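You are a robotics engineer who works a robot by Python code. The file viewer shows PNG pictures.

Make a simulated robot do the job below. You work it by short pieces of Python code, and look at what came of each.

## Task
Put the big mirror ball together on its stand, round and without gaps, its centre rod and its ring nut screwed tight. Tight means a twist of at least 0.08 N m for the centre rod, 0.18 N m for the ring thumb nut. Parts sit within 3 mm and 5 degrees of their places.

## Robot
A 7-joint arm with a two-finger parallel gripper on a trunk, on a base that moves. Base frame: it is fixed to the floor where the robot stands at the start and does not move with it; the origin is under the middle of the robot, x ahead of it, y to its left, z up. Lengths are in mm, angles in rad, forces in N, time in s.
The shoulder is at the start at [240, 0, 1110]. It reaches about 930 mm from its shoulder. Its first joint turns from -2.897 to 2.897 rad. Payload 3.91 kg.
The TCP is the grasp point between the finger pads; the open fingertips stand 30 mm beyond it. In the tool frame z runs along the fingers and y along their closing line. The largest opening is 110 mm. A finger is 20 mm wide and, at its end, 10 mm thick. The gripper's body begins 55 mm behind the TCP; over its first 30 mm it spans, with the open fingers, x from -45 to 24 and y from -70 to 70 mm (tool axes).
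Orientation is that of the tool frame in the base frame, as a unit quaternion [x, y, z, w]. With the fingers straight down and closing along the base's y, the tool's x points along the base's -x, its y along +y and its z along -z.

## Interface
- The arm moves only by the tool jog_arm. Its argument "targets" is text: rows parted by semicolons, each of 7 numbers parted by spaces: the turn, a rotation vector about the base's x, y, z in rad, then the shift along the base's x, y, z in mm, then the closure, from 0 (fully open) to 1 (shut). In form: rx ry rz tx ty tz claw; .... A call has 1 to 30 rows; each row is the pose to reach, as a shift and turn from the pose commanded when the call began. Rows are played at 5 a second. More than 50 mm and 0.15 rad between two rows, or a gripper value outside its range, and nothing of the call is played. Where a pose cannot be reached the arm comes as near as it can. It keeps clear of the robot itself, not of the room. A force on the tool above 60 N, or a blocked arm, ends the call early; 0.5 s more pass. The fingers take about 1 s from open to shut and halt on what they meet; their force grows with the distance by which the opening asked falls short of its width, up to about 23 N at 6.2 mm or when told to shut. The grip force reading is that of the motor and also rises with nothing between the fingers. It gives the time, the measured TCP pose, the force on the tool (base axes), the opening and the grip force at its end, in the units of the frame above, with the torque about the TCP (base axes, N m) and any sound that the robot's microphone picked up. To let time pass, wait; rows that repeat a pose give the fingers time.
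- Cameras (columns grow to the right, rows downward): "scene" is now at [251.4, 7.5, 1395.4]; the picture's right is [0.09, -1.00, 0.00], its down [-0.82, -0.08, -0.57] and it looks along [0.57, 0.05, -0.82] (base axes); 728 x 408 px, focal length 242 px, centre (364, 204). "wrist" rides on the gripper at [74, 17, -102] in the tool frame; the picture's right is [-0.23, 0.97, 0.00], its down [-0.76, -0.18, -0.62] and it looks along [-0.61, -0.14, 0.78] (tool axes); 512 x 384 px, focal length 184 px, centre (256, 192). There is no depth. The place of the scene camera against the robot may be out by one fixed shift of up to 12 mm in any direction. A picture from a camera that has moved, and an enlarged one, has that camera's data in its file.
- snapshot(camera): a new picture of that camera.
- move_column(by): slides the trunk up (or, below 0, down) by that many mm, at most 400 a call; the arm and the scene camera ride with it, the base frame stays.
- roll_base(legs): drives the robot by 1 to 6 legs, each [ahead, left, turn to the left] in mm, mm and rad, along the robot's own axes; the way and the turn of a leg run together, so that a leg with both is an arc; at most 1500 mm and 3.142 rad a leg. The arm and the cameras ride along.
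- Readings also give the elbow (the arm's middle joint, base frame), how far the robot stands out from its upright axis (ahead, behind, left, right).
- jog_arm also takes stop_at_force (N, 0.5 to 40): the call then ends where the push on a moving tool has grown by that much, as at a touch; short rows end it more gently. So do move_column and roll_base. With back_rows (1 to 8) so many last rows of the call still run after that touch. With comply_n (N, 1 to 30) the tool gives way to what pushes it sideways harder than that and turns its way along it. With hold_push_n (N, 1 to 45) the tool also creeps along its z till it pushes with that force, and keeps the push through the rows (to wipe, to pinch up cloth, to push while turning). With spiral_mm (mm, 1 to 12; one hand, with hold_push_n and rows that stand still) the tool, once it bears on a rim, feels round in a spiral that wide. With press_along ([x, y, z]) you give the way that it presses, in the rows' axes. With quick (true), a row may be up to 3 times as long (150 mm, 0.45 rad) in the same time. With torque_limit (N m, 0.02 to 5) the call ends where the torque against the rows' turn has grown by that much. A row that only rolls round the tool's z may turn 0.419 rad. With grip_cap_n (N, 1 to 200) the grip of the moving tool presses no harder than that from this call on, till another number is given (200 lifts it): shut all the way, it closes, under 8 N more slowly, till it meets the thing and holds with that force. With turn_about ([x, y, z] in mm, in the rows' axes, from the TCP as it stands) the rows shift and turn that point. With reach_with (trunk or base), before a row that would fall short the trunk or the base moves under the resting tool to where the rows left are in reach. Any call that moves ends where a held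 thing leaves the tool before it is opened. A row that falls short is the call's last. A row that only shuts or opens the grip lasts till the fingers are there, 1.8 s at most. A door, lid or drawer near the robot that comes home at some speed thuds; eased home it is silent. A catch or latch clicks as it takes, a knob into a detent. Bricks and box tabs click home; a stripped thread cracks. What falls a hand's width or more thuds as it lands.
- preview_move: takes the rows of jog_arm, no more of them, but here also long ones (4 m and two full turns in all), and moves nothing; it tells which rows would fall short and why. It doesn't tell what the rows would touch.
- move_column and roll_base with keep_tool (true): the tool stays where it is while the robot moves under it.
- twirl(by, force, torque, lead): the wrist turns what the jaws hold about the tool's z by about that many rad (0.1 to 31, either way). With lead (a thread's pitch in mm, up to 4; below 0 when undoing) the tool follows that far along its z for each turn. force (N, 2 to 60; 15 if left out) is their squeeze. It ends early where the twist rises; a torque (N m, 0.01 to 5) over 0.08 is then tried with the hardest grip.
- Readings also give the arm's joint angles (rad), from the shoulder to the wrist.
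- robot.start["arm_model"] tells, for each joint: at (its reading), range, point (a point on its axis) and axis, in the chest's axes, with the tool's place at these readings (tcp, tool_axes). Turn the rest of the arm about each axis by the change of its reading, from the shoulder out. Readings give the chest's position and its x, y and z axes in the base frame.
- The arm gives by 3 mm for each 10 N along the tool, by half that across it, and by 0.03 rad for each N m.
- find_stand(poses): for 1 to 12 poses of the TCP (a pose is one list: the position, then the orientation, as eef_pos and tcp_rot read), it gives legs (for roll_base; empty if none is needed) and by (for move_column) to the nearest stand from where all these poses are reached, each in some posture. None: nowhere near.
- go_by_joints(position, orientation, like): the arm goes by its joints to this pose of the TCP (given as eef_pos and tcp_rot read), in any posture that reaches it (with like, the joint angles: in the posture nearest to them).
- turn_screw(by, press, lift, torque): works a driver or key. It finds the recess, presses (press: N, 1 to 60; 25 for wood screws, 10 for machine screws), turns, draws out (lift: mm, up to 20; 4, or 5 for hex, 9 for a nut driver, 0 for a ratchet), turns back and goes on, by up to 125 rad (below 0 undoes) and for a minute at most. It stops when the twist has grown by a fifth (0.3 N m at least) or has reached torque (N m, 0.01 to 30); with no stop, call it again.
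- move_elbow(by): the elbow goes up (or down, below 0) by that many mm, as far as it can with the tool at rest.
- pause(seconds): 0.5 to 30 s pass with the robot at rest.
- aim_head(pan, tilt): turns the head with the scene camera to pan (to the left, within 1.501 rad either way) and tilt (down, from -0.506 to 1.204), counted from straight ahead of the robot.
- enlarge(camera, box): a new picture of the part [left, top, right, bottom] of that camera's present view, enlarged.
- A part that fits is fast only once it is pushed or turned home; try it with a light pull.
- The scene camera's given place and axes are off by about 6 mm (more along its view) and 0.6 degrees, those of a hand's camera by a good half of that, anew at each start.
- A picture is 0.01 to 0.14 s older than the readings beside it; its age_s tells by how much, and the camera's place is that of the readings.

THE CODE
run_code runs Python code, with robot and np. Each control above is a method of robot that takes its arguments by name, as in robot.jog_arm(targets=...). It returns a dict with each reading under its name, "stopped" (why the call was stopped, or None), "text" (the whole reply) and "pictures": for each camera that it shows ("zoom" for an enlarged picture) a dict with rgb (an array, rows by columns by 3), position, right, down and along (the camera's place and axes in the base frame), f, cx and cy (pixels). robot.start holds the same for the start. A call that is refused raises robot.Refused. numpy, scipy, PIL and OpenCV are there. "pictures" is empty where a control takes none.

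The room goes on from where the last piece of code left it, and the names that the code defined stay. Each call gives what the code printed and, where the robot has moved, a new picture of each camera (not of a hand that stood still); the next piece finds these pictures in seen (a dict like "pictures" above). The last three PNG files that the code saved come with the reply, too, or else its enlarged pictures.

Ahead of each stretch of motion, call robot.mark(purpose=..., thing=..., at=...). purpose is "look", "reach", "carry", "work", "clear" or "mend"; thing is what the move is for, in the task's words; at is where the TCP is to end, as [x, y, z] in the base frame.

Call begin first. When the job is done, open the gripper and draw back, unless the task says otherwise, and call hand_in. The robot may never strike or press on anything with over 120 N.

Request:
begin()

```text
The code runs in /workdir/runs/start0.
time: 0.0
eef_pos: [475.9, 76.4, 1132.3]
tcp_rot: [0.0, 1.0, 0.0, 0.0]
wrist_force: [0.3, -0.3, 0.1]
moment: [0.0, 0.0, 0.0]
gripper_width: 110.1
grip_force: 0.0
joint angles: [1.005, 1.876, -0.883, 2.372, -0.852, 1.777, -1.587]
elbow: [443.1, -271.6, 1237.3]
trunk travel left (down, up): [-625.0, 57.0]
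robot x, y, heading: [-1.4, -2.7, 0.002]
stands out: [535.0, 340.0, 340.0, 340.0]
chest position: [140.2, 0.6, 1110.0]
chest axes: [[1.0, 0.0, 0.0], [0.0, 1.0, 0.0], [0.0, 0.0, 1.0]]
head pan, tilt: [0.093, 0.967]
at 0 s; pictures: scene, wrist
```

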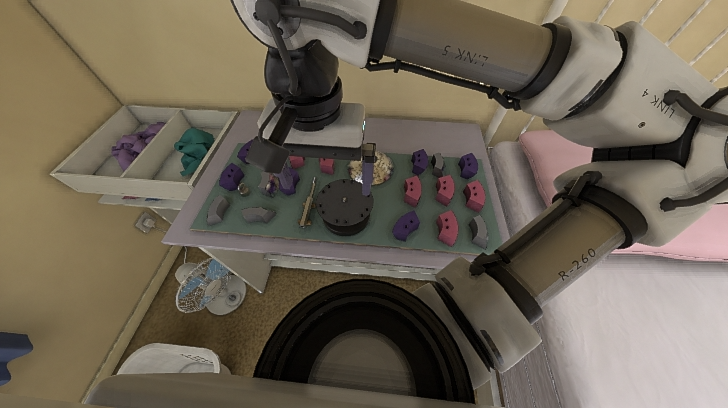

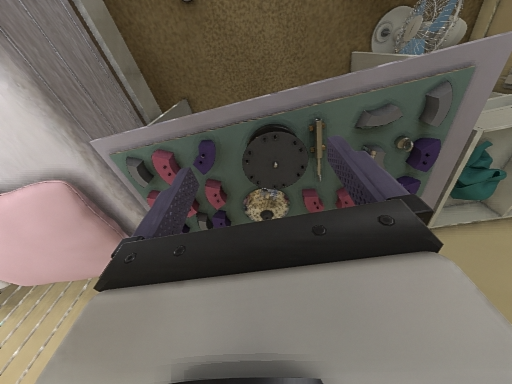

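```python
import json
print(robot.start.keys())
print(robot.start['arm_model'])
for k,v in robot.start['pictures'].items():
    print(k,{a:b for a,b in v.items() if a!='rgb'})
r=robot.enlarge(camera='scene',box=[190,130,340,240])
r=robot.enlarge(camera='scene',box=[290,140,410,245])
r=robot.enlarge(camera='scene',box=[380,140,510,255])
print(r['text'])
```

```text
dict_keys(['stopped', 'text', 'time', 'eef_pos', 'tcp_rot', 'wrist_force', 'moment', 'gripper_width', 'grip_force', 'joint angles', 'elbow', 'trunk travel left (down, up)', 'robot x, y, heading', 'stands out', 'chest position', 'chest axes', 'head pan, tilt', 'pictures', 'arm_model'])
{'at': [1.00531, 1.87675, -0.88261, 2.3726, -0.8519, 1.77692, -1.58616], 'range': [[-2.86234, 2.86234], [-1.15192, 2.16421], [-2.56563, 2.56563], [0.03491, 2.56563], [-2.86234, 2.86234], [-2.00713, 2.00713], [-3.00197, 3.00197]], 'point': [[100.0, 0.0, 100.0], [100.0, 0.0, 0.0], [155.2, -87.0, 32.5], [303.3, -269.5, 129.8], [331.5, -162.0, 176.2], [335.2, 77.6, 226.3], [335.2, 77.6, 156.3]], 'axis': [[0.0, 0.0, -1.0], [-0.8443, -0.5358, 0.0], [0.5109, -0.8051, 0.3013], [-0.661, -0.1439, 0.7365], [0.0151, 0.9787, 0.2047], [-0.9999, 0.0154, -0.0001], [0.0001, 0.0, -1.0]], 'slides': [False, False, False, False, False, False, False], 'tcp': [335.3, 77.6, 21.3], 'tool_axes': [[-1.0, 0.0, -0.0001], [0.0, 1.0, 0.0], [0.0001, 0.0, -1.0]]}
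scene {'position': array([ 251.4,    7.5, 1395.4]), 'right': array([ 0.0917, -0.9958,  0.    ]), 'down': array([-0.8196, -0.0755, -0.568 ]), 'along': array([ 0.5656,  0.0521, -0.823 ]), 'f': 242.5, 'cx': 364.0, 'cy': 204.0, 'age_s': 0.085}
wrist {'position': array([ 403.2,   93.7, 1233.9]), 'right': array([ 2.275e-01,  9.737e-01, -1.000e-04]), 'down': array([ 0.7611, -0.1778,  0.6237]), 'along': array([ 0.6074, -0.1419, -0.7816]), 'f': 184.1, 'cx': 256.0, 'cy': 192.0, 'age_s': 0.093}
3.55 times; it has an f, cx and cy of its own
at 0 s; pictures: 002_zoom.png, 003_zoom.png, 004_zoom.png
```

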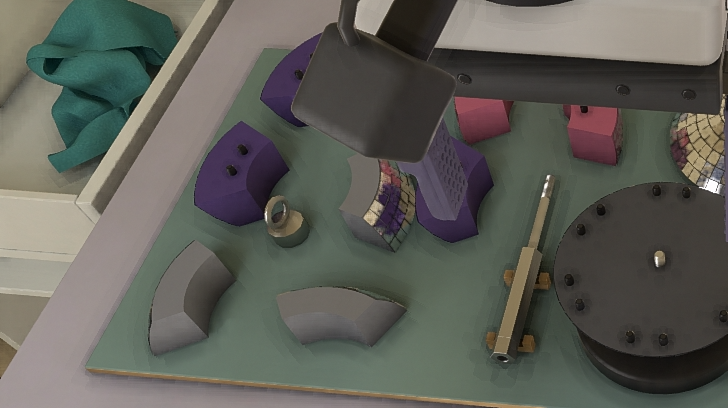

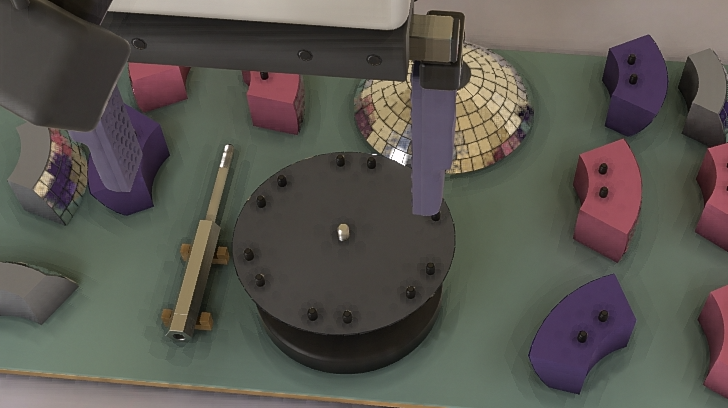

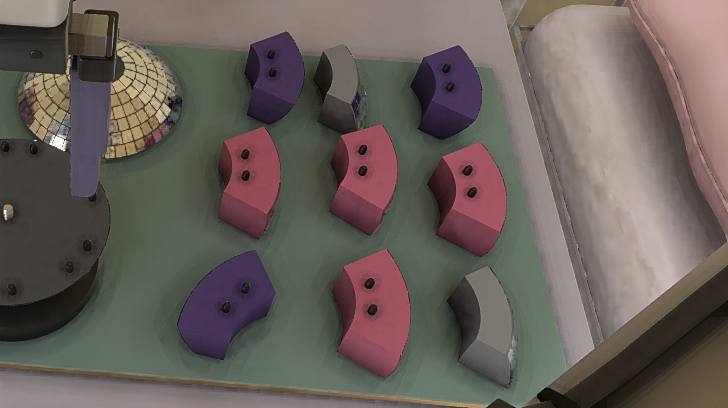

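```python
r=robot.enlarge(camera='wrist',box=[110,110,250,240])
r=robot.enlarge(camera='wrist',box=[220,110,360,230])
r=robot.enlarge(camera='wrist',box=[330,65,470,210])
print(r['text'])
```

```text
2.65 times; it has an f, cx and cy of its own
at 0 s; pictures: 005_zoom.png, 006_zoom.png, 007_zoom.png
```

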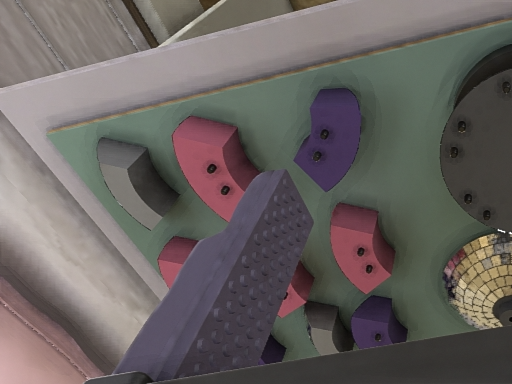

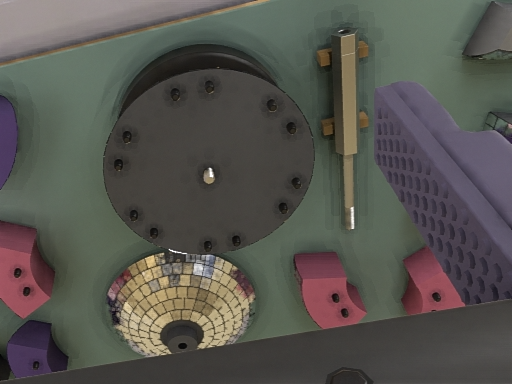

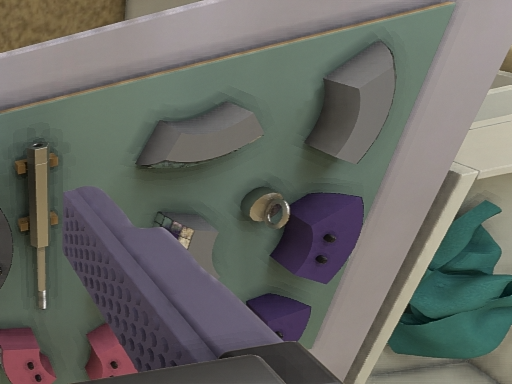

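```python
import os, cv2, pickle
from PIL import Image, ImageDraw
from scipy.spatial.transform import Rotation as Rot
from scipy.optimize import least_squares
np.set_printoptions(precision=2,suppress=True,linewidth=160)
def cam(p): return {k:(np.array(v,float) if k in('position','right','down','along') else v) for k,v in p.items() if k!='rgb'}
def ray(c,u,v):
    d=c['along']+c['right']*(u-c['cx'])/c['f']+c['down']*(v-c['cy'])/c['f']
    return d/np.linalg.norm(d)
def proj(c,P):
    P=np.asarray(P,float)-c['position']
    z=P@c['along']
    return np.stack([c['cx']+c['f']*(P@c['right'])/z,c['cy']+c['f']*(P@c['down'])/z],-1)
def onz(c,u,v,z):
    d=ray(c,u,v); return c['position']+d*(z-c['position'][2])/d[2]
def tri(obs):
    A=np.zeros((3,3));b=np.zeros(3)
    for c,u,v in obs:
        d=ray(c,u,v);M=np.eye(3)-np.outer(d,d);A+=M;b+=M@c['position']
    P=np.linalg.solve(A,b)
    return P,[np.linalg.norm(np.cross(P-c['position'],ray(c,u,v))) for c,u,v in obs]
r=robot.enlarge(camera='scene',box=[290,160,411,228])
z=r['pictures']['zoom'];print(cam(z),z['rgb'].shape)
r=robot.enlarge(camera='wrist',box=[235,125,320,189])
z=r['pictures']['zoom'];print(cam(z),z['rgb'].shape)
print(os.getcwd(),os.listdir('.'))
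```

```text
{'position': array([ 251.4,    7.5, 1395.4]), 'right': array([ 0.09, -1.  ,  0.  ]), 'down': array([-0.82, -0.08, -0.57]), 'along': array([ 0.57,  0.05, -0.82]), 'f': 1455.3, 'cx': 445.0, 'cy': 264.0, 'age_s': 0.085} (408, 728, 3)
{'position': array([ 403.2,   93.7, 1233.9]), 'right': array([ 0.23,  0.97, -0.  ]), 'down': array([ 0.76, -0.18,  0.62]), 'along': array([ 0.61, -0.14, -0.78]), 'f': 1104.5, 'cx': 127.0, 'cy': 402.0, 'age_s': 0.093} (384, 512, 3)
/workdir/runs/start0 ['now.json', '.link', '.new', '.mark', '.shown', 'printed.txt', 'pics']
at 0 s; pictures: 008_zoom.png, 009_zoom.png
```

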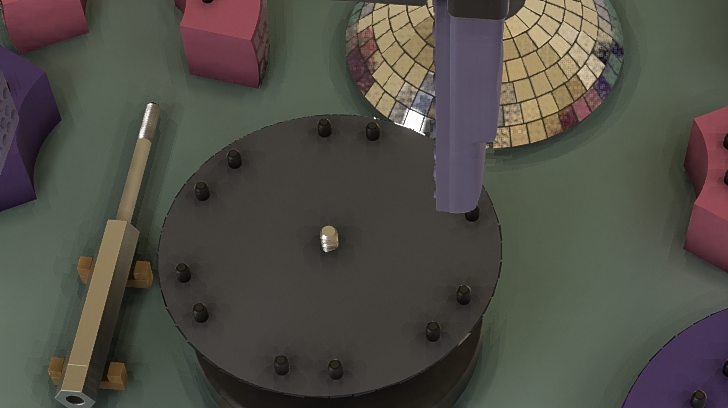

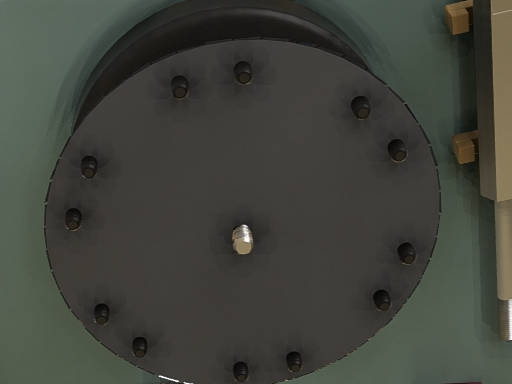

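```python
def mosaic(camera,box=None,S=6):
    W,H=(728,408) if camera=='scene' else (512,384)
    if box is None: box=[0,0,W,H]
    x0,y0,x1,y1=box
    tw,th=(120,67) if camera=='scene' else (84,63)
    out=np.zeros(((y1-y0)*S,(x1-x0)*S,3),np.uint8)
    c0=None
    xs=list(range(x0,x1,tw-2)); ys=list(range(y0,y1,th-2))
    for y in ys:
        for x in xs:
            xx=min(x,W-tw); yy=min(y,H-th)
            z=robot.enlarge(camera=camera,box=[xx,yy,xx+tw,yy+th])['pictures']['zoom']
            f0=242.55 if camera=='scene' else 184.08
            if c0 is None:
                c0=cam(z); c0['f']=f0*S; c0['cx']=(W/2-x0)*S; c0['cy']=(H/2-y0)*S
            s=c0['f']/z['f']
            # pixel-centre coordinates are u+0.5
            M=np.array([[s,0,c0['cx']-s*z['cx']+0.5*s-0.5],[0,s,c0['cy']-s*z['cy']+0.5*s-0.5]])
            w=cv2.warpAffine(z['rgb'],M,(out.shape[1],out.shape[0]),flags=cv2.INTER_CUBIC,borderMode=cv2.BORDER_REPLICATE)
            m=cv2.warpAffine(np.ones(z['rgb'].shape[:2],np.uint8),M,(out.shape[1],out.shape[0]),flags=cv2.INTER_NEAREST)>0
            out[m]=w[m]
    c0['rgb']=out
    return c0
import time
t=time.time()
S0=mosaic('scene',[180,125,515,260]); print(time.time()-t)
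W0=mosaic('wrist',[100,60,480,240]); print(time.time()-t)
Image.fromarray(S0['rgb']).save('S0.png');Image.fromarray(W0['rgb']).save('W0.png')
print(cam(S0),cam(W0))
```

```text
10.393326044082642
28.15736174583435
{'position': array([ 251.4,    7.5, 1395.4]), 'right': array([ 0.09, -1.  ,  0.  ]), 'down': array([-0.82, -0.08, -0.57]), 'along': array([ 0.57,  0.05, -0.82]), 'f': 1455.3000000000002, 'cx': 1104.0, 'cy': 474.0, 'age_s': 0.085} {'position': array([ 403.2,   93.7, 1233.9]), 'right': array([ 0.23,  0.97, -0.  ]), 'down': array([ 0.76, -0.18,  0.62]), 'along': array([ 0.61, -0.14, -0.78]), 'f': 1104.48, 'cx': 936.0, 'cy': 792.0, 'age_s': 0.093}
at 0 s; pictures: none, as the robot has not moved
```

View /workdir/runs/start0/S0.png

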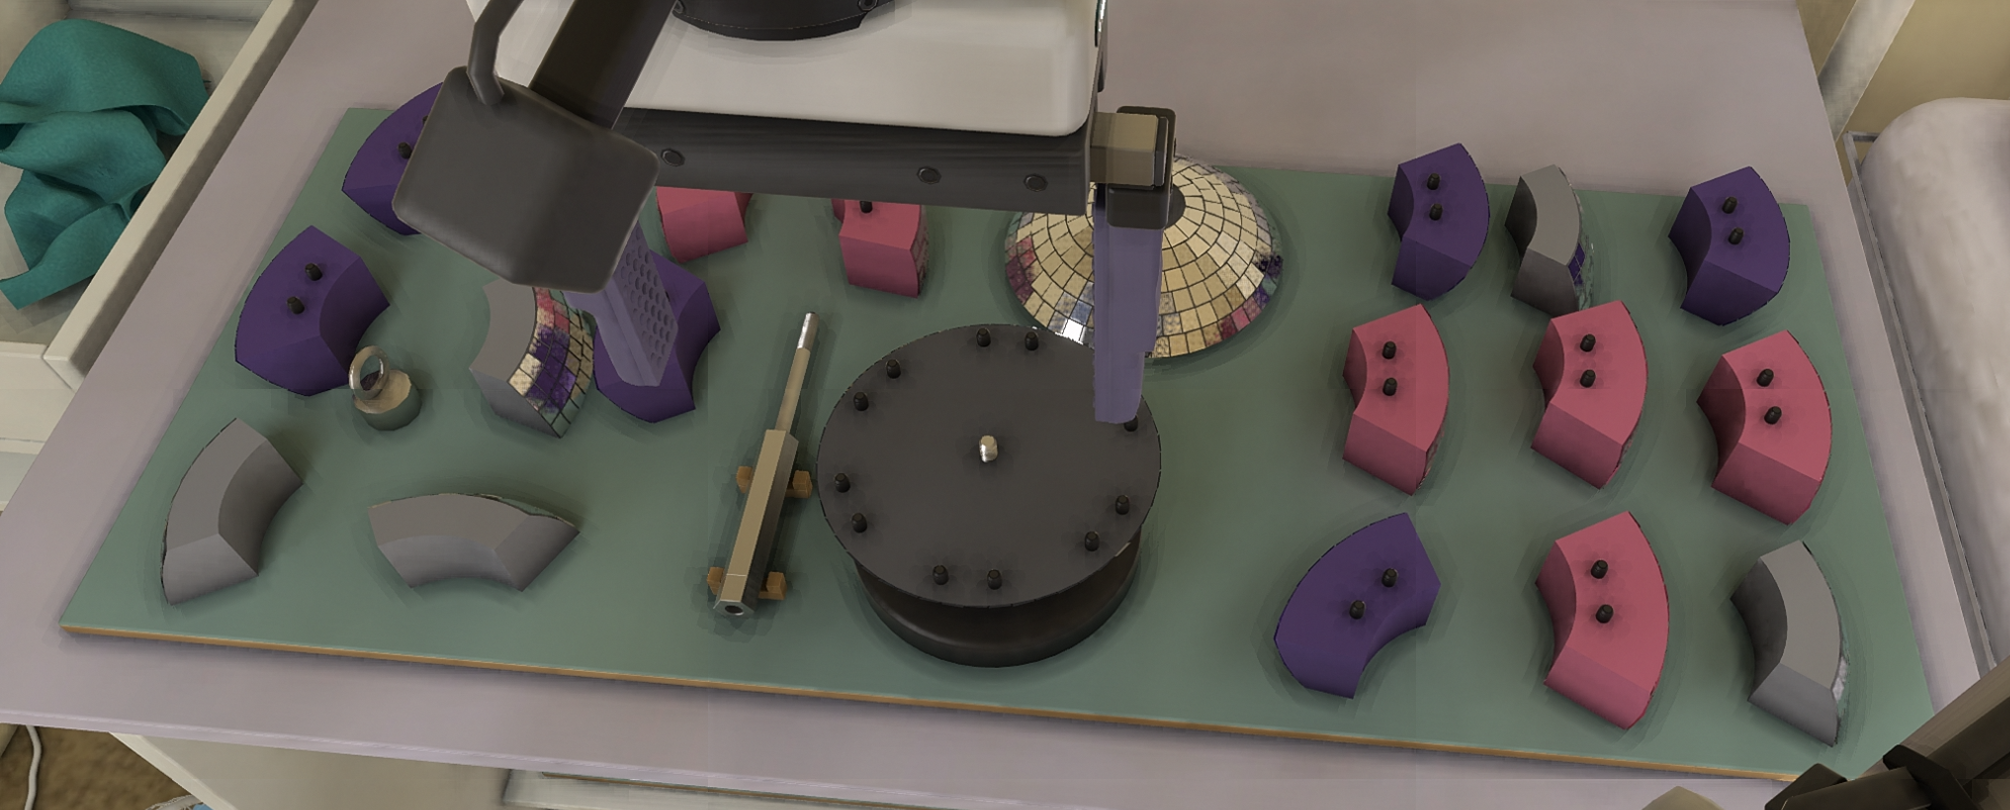

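View /workdir/runs/start0/W0.png

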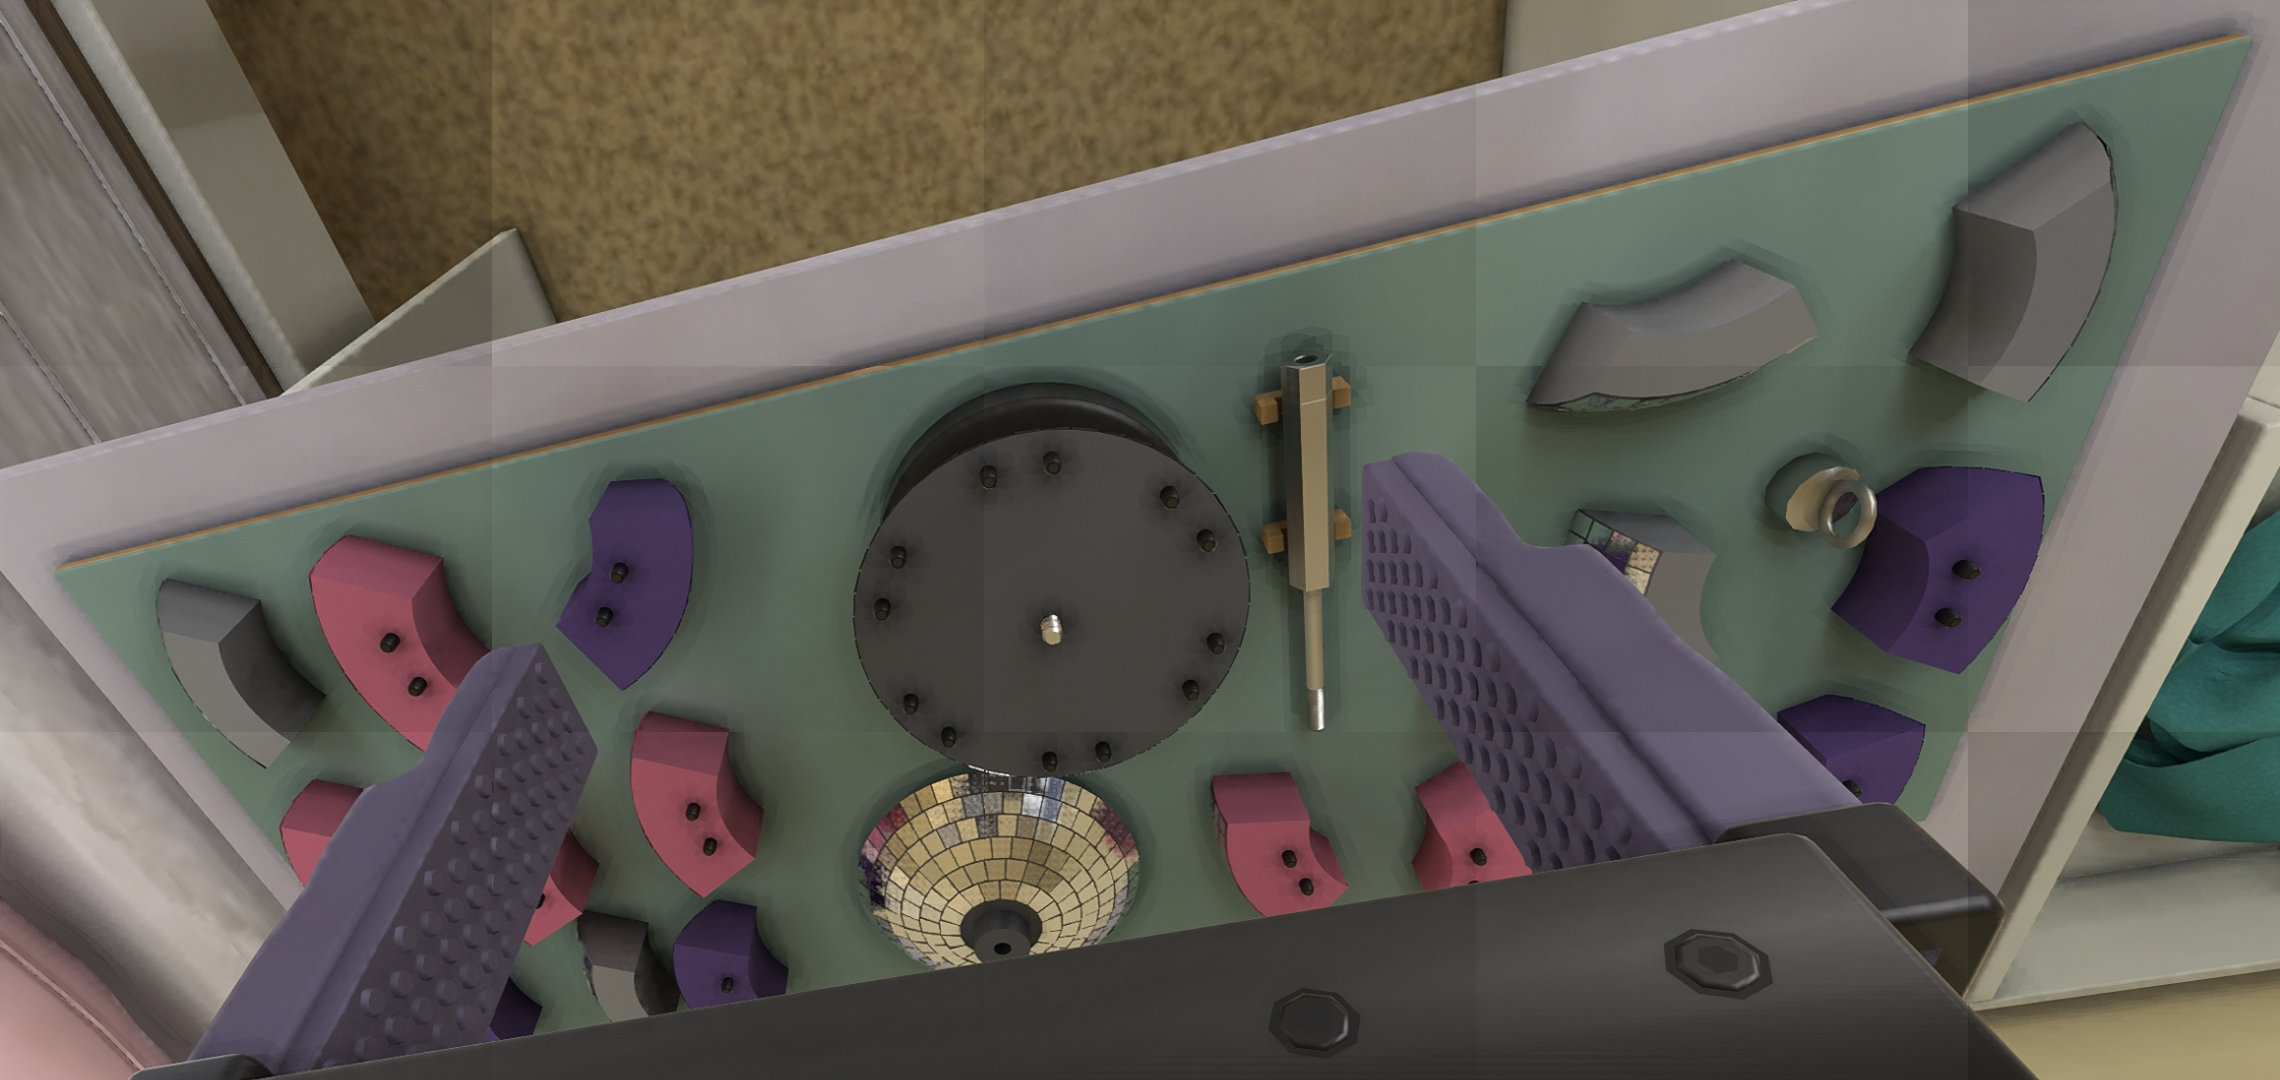

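```python
pts={'stud':((988,442),(1052,636)),
'matNL':((62,626),(2251,36)),'matFL':((348,108),(1926,820)),
'pegN1':((940,571),(1053,466)),'pegN2':((994,574),(990,480)),
'pegNL1':((858,518),(1171,500)),'pegNL2':((841,478),(1208,543)),
'pegFL1':((860,397),(1217,646)),'pegFL2':((893,364),(1191,693)),
'pegF1':((983,334),(1104,755)),'pegF2':((1031,337),(1049,765)),
'pegNR1':((1091,537),(898,560)),'pegNR2':((1122,500),(882,612)),
'rodtip':((810,314),(1317,729)),'rodhole':((732,609),(1306,359)),
'purA1':((1356,605),(618,575)),'purA2':((1390,573),(603,620)),
'pinkB1':((1604,609),(388,645)),'pinkB2':((1600,564),(416,689)),
'pinkC1':((1389,382),(692,814)),'pinkC2':((1388,346),(709,849)),
'purL1':((294,301),(1971,571)),'purL2':((311,267),(1952,620)),
'greyL_a':((236,419),(2029,401)),'greyL_b':((219,535),(2033,231)),'greyL_c':((257,574),(1953,208)),'greyL_d':((302,483),(1908,354)),'greyL_e':((171,604),(2079,122)),
}
for k,(a,b) in pts.items():
    P,e=tri([(S0,*a),(W0,*b)]);print(k,P,np.round(e,1))
```

```text
stud [602.54  88.35 902.21] [0.4 0.4]
matNL [544.77 543.26 763.84] [5. 5.]
matFL [1074.89  678.82  618.2 ] [2.7 2.7]
pegN1 [546.11  99.72 891.26] [1.8 1.8]
pegN2 [547.4   78.58 889.27] [1.2 1.2]
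pegNL1 [560.49 134.1  903.43] [1.8 1.8]
pegNL2 [574.98 143.22 909.43] [1.5 1.5]
pegFL1 [607.48 140.87 920.48] [0.5 0.5]
pegFL2 [624.39 130.48 921.28] [0.3 0.3]
pegF1 [657.33  98.48 904.4 ] [0.8 0.8]
pegF2 [659.26  77.64 902.08] [1. 1.]
pegNR1 [569.33  41.73 887.55] [0.8 0.8]
pegNR2 [588.21  30.85 887.48] [0.2 0.2]
rodtip [658.81 174.84 908.94] [0.1 0.1]
rodhole [549.67 194.77 838.63] [3.8 3.8]
purA1 [571.71 -72.79 844.66] [0.4 0.4]
purA2 [590.49 -88.06 842.1 ] [0.1 0.1]
pinkB1 [ 583.18 -181.62  837.99] [0.1 0.1]
pinkB2 [ 606.34 -182.28  837.2 ] [0.3 0.3]
pinkC1 [693.05 -88.52 846.37] [1.2 1.2]
pinkC2 [715.1  -88.45 846.49] [1.4 1.4]
purL1 [737.4  496.22 788.18] [5.5 5.5]
purL2 [778.07 512.38 769.67] [5.5 5.5]
greyL_a [657.21 492.75 788.69] [5.1 5.1]
greyL_b [582.31 461.4  800.26] [5. 5.]
greyL_c [577.18 452.22 773.77] [5.8 5.8]
greyL_d [636.23 457.85 766.02] [5.7 5.7]
greyL_e [557.46 488.31 772.2 ] [5.6 5.6]
at 0 s; pictures: none, as the robot has not moved
```

```python
for z in (780,790,800,810,820):
    print(z,[onz(S0,*p,z)[:2] for p in [(62,626),(348,108),(1809,205),(1800,777)]],[onz(W0,*p,z)[:2] for p in [(2251,36),(1926,820),(56,570)]])
r=robot.snapshot(camera='scene');print(r['text'])
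Image.fromarray(r['pictures']['scene']['rgb']).resize((1456,816),Image.LANCZOS).save('a.png')
print([m for m in dir(robot) if not m.startswith('_')])
```

```text
780 [array([540.39, 535.64]), array([906.55, 539.87]), array([ 904.09, -349.35]), array([ 538.3 , -280.08])] [array([537.38, 521.48]), array([895.47, 524.18]), array([ 539.92, -347.73])]
790 [array([535.69, 527.05]), array([895.91, 531.22]), array([ 893.49, -343.55]), array([ 533.63, -275.41])] [array([534.43, 512.06]), array([884.62, 514.7 ]), array([ 536.9, -338. ])]
800 [array([531.  , 518.47]), array([885.26, 522.57]), array([ 882.88, -337.75]), array([ 528.97, -270.74])] [array([531.47, 502.64]), array([873.78, 505.22]), array([ 533.89, -328.28])]
810 [array([526.3 , 509.89]), array([874.62, 513.92]), array([ 872.27, -331.95]), array([ 524.31, -266.06])] [array([528.52, 493.21]), array([862.93, 495.73]), array([ 530.88, -318.55])]
820 [array([521.61, 501.31]), array([863.97, 505.27]), array([ 861.67, -326.15]), array([ 519.65, -261.39])] [array([525.56, 483.79]), array([852.09, 486.25]), array([ 527.87, -308.83])]
taken
['Refused', 'start']
at 0 s; pictures: a.png
```

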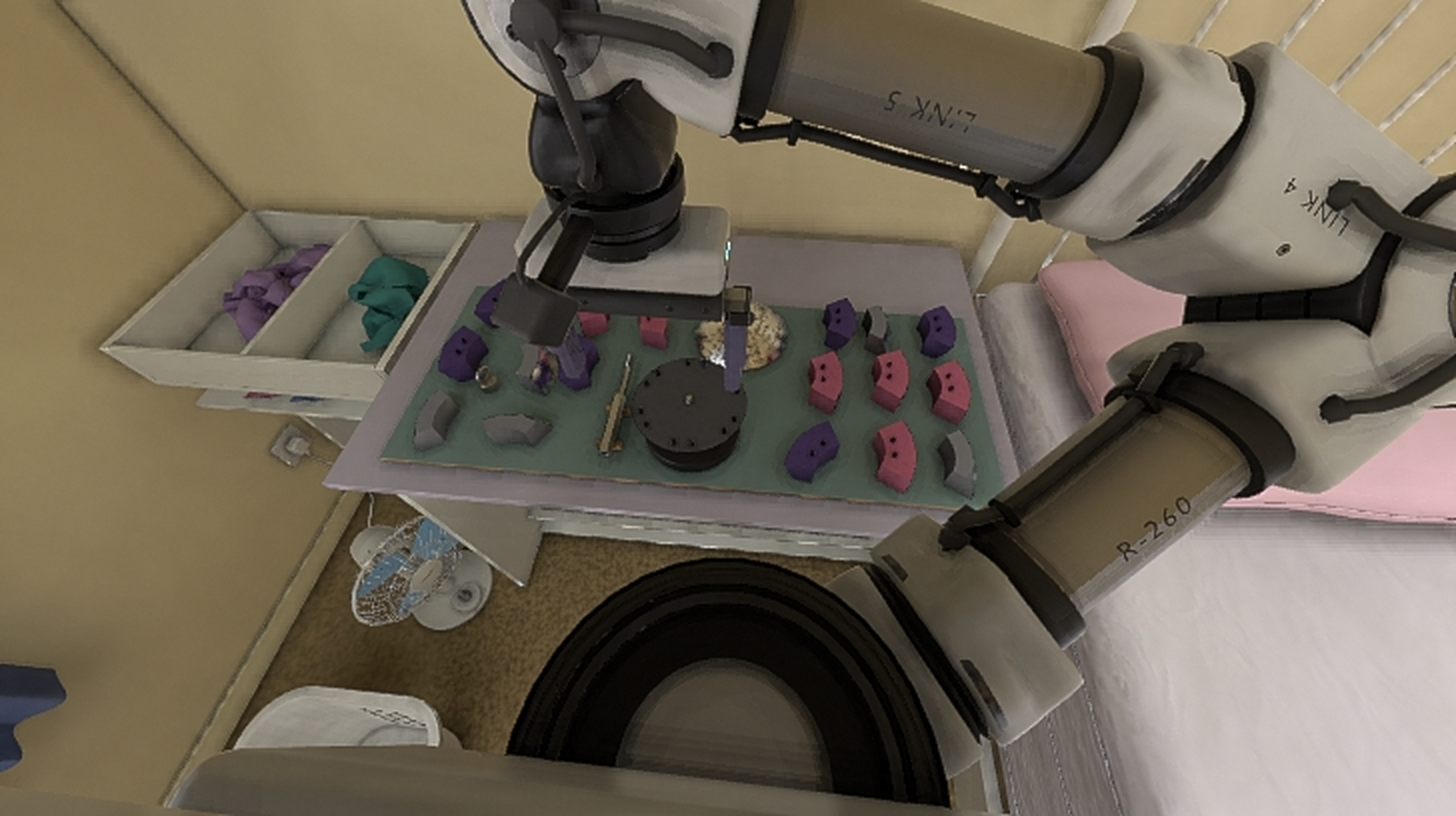

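```python
from scipy.spatial.transform import Slerp
R0=Rot.from_quat([0,1,0,0])
def Ryaw(psi): return Rot.from_rotvec([0,0,psi])*R0
def yaw_of(R):
    x=R.apply([1,0,0]); return np.arctan2(-x[1],-x[0])
ST={'r':robot.start,'claw':0.0}
LOG=[]
def upd(r):
    if 'eef_pos' in r: ST['r']=r; LOG.append({k:v for k,v in r.items() if k!='pictures'})
    return r
def pos(): return np.array(ST['r']['eef_pos'],float)
def rot(): return Rot.from_quat(ST['r']['tcp_rot'])
def show(r):
    R=Rot.from_quat(r['tcp_rot'])
    print('t',r['time'],'pos',r['eef_pos'],'yaw %.2f'%np.degrees(yaw_of(R)),'zaxis',np.round(R.apply([0,0,1]),4).tolist(),'F',r['wrist_force'],'M',r['moment'],'w',r['gripper_width'],'g',r['grip_force'],'stop',r['stopped'])
    print('   q',r['joint angles'],'elbow',r['elbow'],'chest',r['chest position'], {k:v for k,v in r.items() if k not in robot.start and k!='pictures'})
def rows_txt(rows): return '; '.join(' '.join('%.4f'%v for v in r) for r in rows)
def claw_of(w): return float(np.clip(1-w/110.,0,1))
def ease(n):
    t=np.arange(1,n+1)/n
    return 0.5*t+0.5*(3*t**2-2*t**3)
r=robot.preview_move(targets=rows_txt([[0,0,-0.68,124,-166,-132,0.4]]))
print(r['text'])
```

```text
every row is in reach
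at 0 s; pictures: scene, wrist
```

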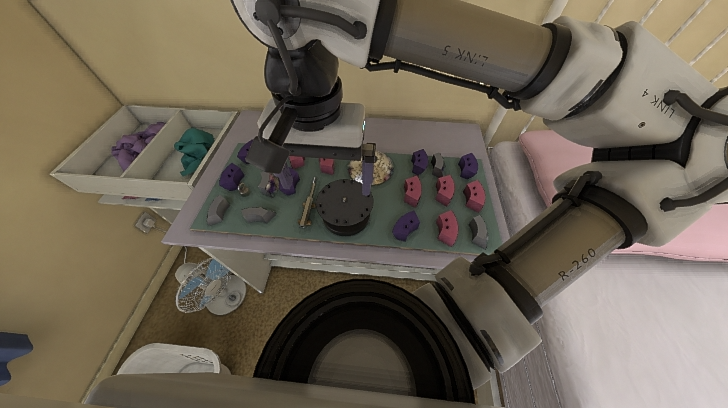

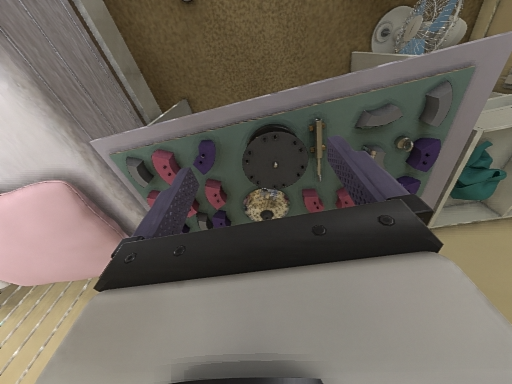

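```python
def plan(wps,step=40.,astep=0.135,blend=40.,p0=None,Rs=None,c0=None,slow_end=True):
    """wps: list of (pos,R,claw). returns rows relative to the start pose"""
    p0=pos() if p0 is None else np.array(p0,float); Rs=rot() if Rs is None else Rs; c0=ST['claw'] if c0 is None else c0
    P=[p0]+[np.array(w[0],float) for w in wps]; RR=[Rs]+[w[1] for w in wps]; C=[c0]+[w[2] for w in wps]
    n=len(P)-1
    dv=[(RR[i+1]*RR[i].inv()).as_rotvec() for i in range(n)]
    def lin(s):
        i=min(int(s),n-1);t=s-i
        return P[i]+(P[i+1]-P[i])*t,Rot.from_rotvec(dv[i]*t)*RR[i],C[i]+(C[i+1]-C[i])*t
    L=[np.linalg.norm(P[i+1]-P[i]) for i in range(n)]
    def at(s):
        p,R,c=lin(s); k=int(round(s))
        if 0<k<n and L[k-1]>1e-6 and L[k]>1e-6:
            b=min(blend,0.5*L[k-1],0.5*L[k]); a0=b/L[k-1];a1=b/L[k]
            if k-a0<s<k+a1:
                t=0.5*(s-(k-a0))/a0 if s<k else 0.5+0.5*(s-k)/a1
                p=(1-t)**2*lin(k-a0)[0]+2*t*(1-t)*P[k]+t*t*lin(k+a1)[0]
        return p,R,c
    ss=np.linspace(0,n,n*60+1);D=[at(s) for s in ss]
    m=[0]
    for a,b in zip(D[:-1],D[1:]):
        m.append(m[-1]+max(np.linalg.norm(b[0]-a[0])/step,(b[1]*a[1].inv()).magnitude()/astep,1e-6))
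    T=m[-1]
    if slow_end:
        N=max(1,int(np.ceil(T+1.0)))
        w=np.ones(N)
        if N>=3: w[0]=0.6;w[-1]=0.4
        u=np.cumsum(w)/w.sum()*T
    else:
        N=max(1,int(np.ceil(T)));u=np.arange(1,N+1)/N*T
    rows=[]
    for x in u:
        p,R,c=at(float(np.interp(x,m,ss)))
        rows.append(list((R*Rs.inv()).as_rotvec())+list(p-p0)+[c])
    return rows
def play(rows,quiet=False,**kw):
    assert len(rows)<=30,len(rows)
    r=upd(robot.jog_arm(targets=rows_txt(rows),**kw)); ST['claw']=rows[-1][6]
    if not quiet: show(r)
    return r
def go(wps,hold=0,pk={},**kw):
    rows=plan(wps,**pk); rows+= [rows[-1]]*hold
    return play(rows,**kw)
def mark(p,t,at): robot.mark(purpose=p,thing=t,at=[float(round(v,1)) for v in at])
VIEWS={'S0':S0,'W0':W0}
S0['state']=W0['state']={k:v for k,v in robot.start.items() if k!='pictures'}
def grab(name,camera,box=None,S=6):
    c=mosaic(camera,box,S); c['state']={k:v for k,v in ST['r'].items() if k!='pictures'}
    VIEWS[name]=c; Image.fromarray(c['rgb']).save(name+'.png'); return c
mark('reach','purple mirror ball segment',[600,-90,980])
r=go([([600,-90,980],Ryaw(np.radians(-39)),claw_of(70))])
print(r['text'])
```

```text
t 2.5 pos [600.3, -87.4, 976.0] yaw -38.79 zaxis [0.002, 0.0057, -1.0] F [-0.1, 0.1, 0.0] M [-0.02, -0.02, -0.02] w 69.9 g 0.0 stop None
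   q [1.37, 1.686, -1.41, 2.239, -1.381, 1.62, -1.578] elbow [341.9, -341.7, 1156.8] chest [140.2, 0.6, 1110.4] {"joints allow a turn about the tool's z of": [2.967, -1.396]}
time: 2.5
eef_pos: [600.3, -87.4, 976.0]
tcp_rot: [0.332, 0.943, 0.003, 0.0]
wrist_force: [-0.1, 0.1, 0.0]
moment: [-0.02, -0.02, -0.02]
gripper_width: 69.9
grip_force: 0.0
joint angles: [1.37, 1.686, -1.41, 2.239, -1.381, 1.62, -1.578]
elbow: [341.9, -341.7, 1156.8]
joints allow a turn about the tool's z of: [2.967, -1.396]
trunk travel left (down, up): [-625.0, 57.0]
robot x, y, heading: [-1.4, -2.7, 0.002]
stands out: [654.0, 340.0, 340.0, 412.0]
chest position: [140.2, 0.6, 1110.4]
chest axes: [[1.0, 0.0, 0.0], [0.0, 1.0, 0.0], [0.0, 0.0, 1.0]]
head pan, tilt: [0.093, 0.967]
at 3 s; pictures: scene, wrist
```

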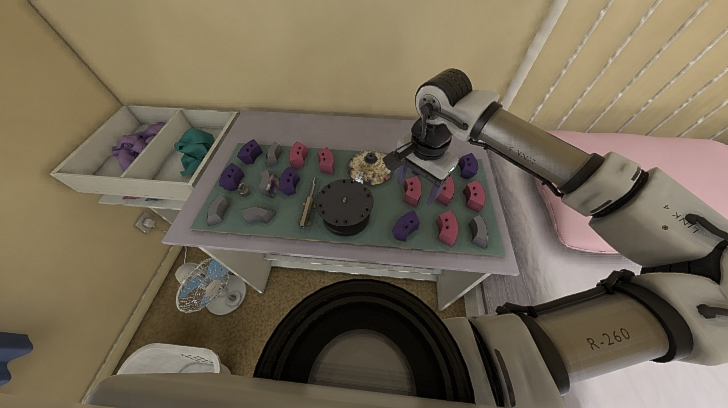

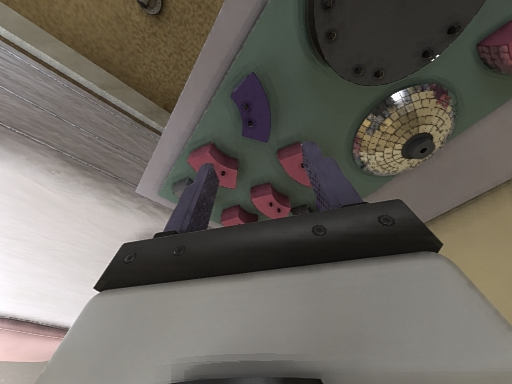

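```python
r=robot.snapshot(camera='wrist');print(r.keys());print(cam(r['pictures']['wrist']));print(cam(seen['wrist']))
for lg in [robot.start,ST['r']]:
    R=Rot.from_quat(lg['tcp_rot']);print(lg['tcp_rot'],lg['eef_pos'])
c=cam(seen['wrist']);R=rot()
print(R.inv().apply(c['position']-pos()),R.inv().apply(c['right']).round(4).tolist(),R.inv().apply(c['along']).round(4).tolist())
c=cam(W0);R=R0
print(R.inv().apply(c['position']-robot.start['eef_pos']),R.inv().apply(c['right']).round(4).tolist(),R.inv().apply(c['along']).round(4).tolist())
S1=grab('S1','scene',[180,125,515,260]);W1=grab('W1','wrist',[130,0,512,240])
print(cam(S1))
```

```text
dict_keys(['stopped', 'text', 'taken', 'pictures'])
{'position': array([ 552.8,  -27.7, 1080.7]), 'right': array([0.79, 0.61, 0.  ]), 'down': array([ 0.48, -0.62,  0.62]), 'along': array([ 0.39, -0.49, -0.78]), 'f': 184.1, 'cx': 256.0, 'cy': 192.0, 'age_s': 0.082}
{'position': array([ 552.8,  -27.7, 1080.7]), 'right': array([0.79, 0.61, 0.  ]), 'down': array([ 0.48, -0.62,  0.62]), 'along': array([ 0.39, -0.49, -0.78]), 'f': 184.1, 'cx': 256.0, 'cy': 192.0, 'age_s': 0.082}
[0.0, 1.0, 0.0, 0.0] [475.9, 76.4, 1132.3]
[0.332, 0.943, 0.003, 0.0] [600.3, -87.4, 976.0]
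[  74.63   17.37 -104.45] [-0.2296, 0.9732, 0.0002] [-0.6072, -0.1434, 0.7815]
[  72.7   17.3 -101.6] [-0.2275, 0.9737, 0.0001] [-0.6074, -0.1419, 0.7816]
{'position': array([ 251.4,    7.5, 1395.8]), 'right': array([ 0.09, -1.  ,  0.  ]), 'down': array([-0.82, -0.08, -0.57]), 'along': array([ 0.57,  0.05, -0.82]), 'f': 1455.3000000000002, 'cx': 1104.0, 'cy': 474.0, 'age_s': 0.108, 'state': {'stopped': None, 'text': "time: 2.5\neef_pos: [600.3, -87.4, 976.0]\ntcp_rot: [0.332, 0.943, 0.003, 0.0]\nwrist_force: [-0.1, 0.1, 0.0]\nmoment: [-0.02, -0.02, -0.02]\ngripper_width: 69.9\ngrip_force: 0.0\njoint angles: [1.37, 1.686, -1.41, 2.239, -1.381, 1.62, -1.578]\nelbow: [341.9, -341.7, 1156.8]\njoints allow a turn about the tool's z of: [2.967, -1.396]\ntrunk travel left (down, up): [-625.0, 57.0]\nrobot x, y, heading: [-1.4, -2.7, 0.002]\nstands out: [654.0, 340.0, 340.0, 412.0]\nchest position: [140.2, 0.6, 1110.4]\nchest axes: [[1.0, 0.0, 0.0], [0.0, 1.0, 0.0], [0.0, 0.0, 1.0]]\nhead pan, tilt: [0.093, 0.967]", 'time': 2.5, 'eef_pos': [600.3, -87.4, 976.0], 'tcp_rot': [0.332, 0.943, 0.003, 0.0], 'wrist_force': [-0.1, 0.1, 0.0], 'moment': [-0.02, -0.02, -0.02], 'gripper_width': 69.9, 'grip_force': 0.0, 'joint angles': [1.37, 1.686, -1.41, 2.239, -1.381, 1.62, -1.578], 'elbow': [341.9, -341.7, 1156.8], "joints allow a turn about the tool's z of": [2.967, -1.396], 'trunk travel left (down, up)': [-625.0, 57.0], 'robot x, y, heading': [-1.4, -2.7, 0.002], 'stands out': [654.0, 340.0, 340.0, 412.0], 'chest position': [140.2, 0.6, 1110.4], 'chest axes': [[1.0, 0.0, 0.0], [0.0, 1.0, 0.0], [0.0, 0.0, 1.0]], 'head pan, tilt': [0.093, 0.967]}}
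at 3 s; pictures: none, as the robot has not moved
```

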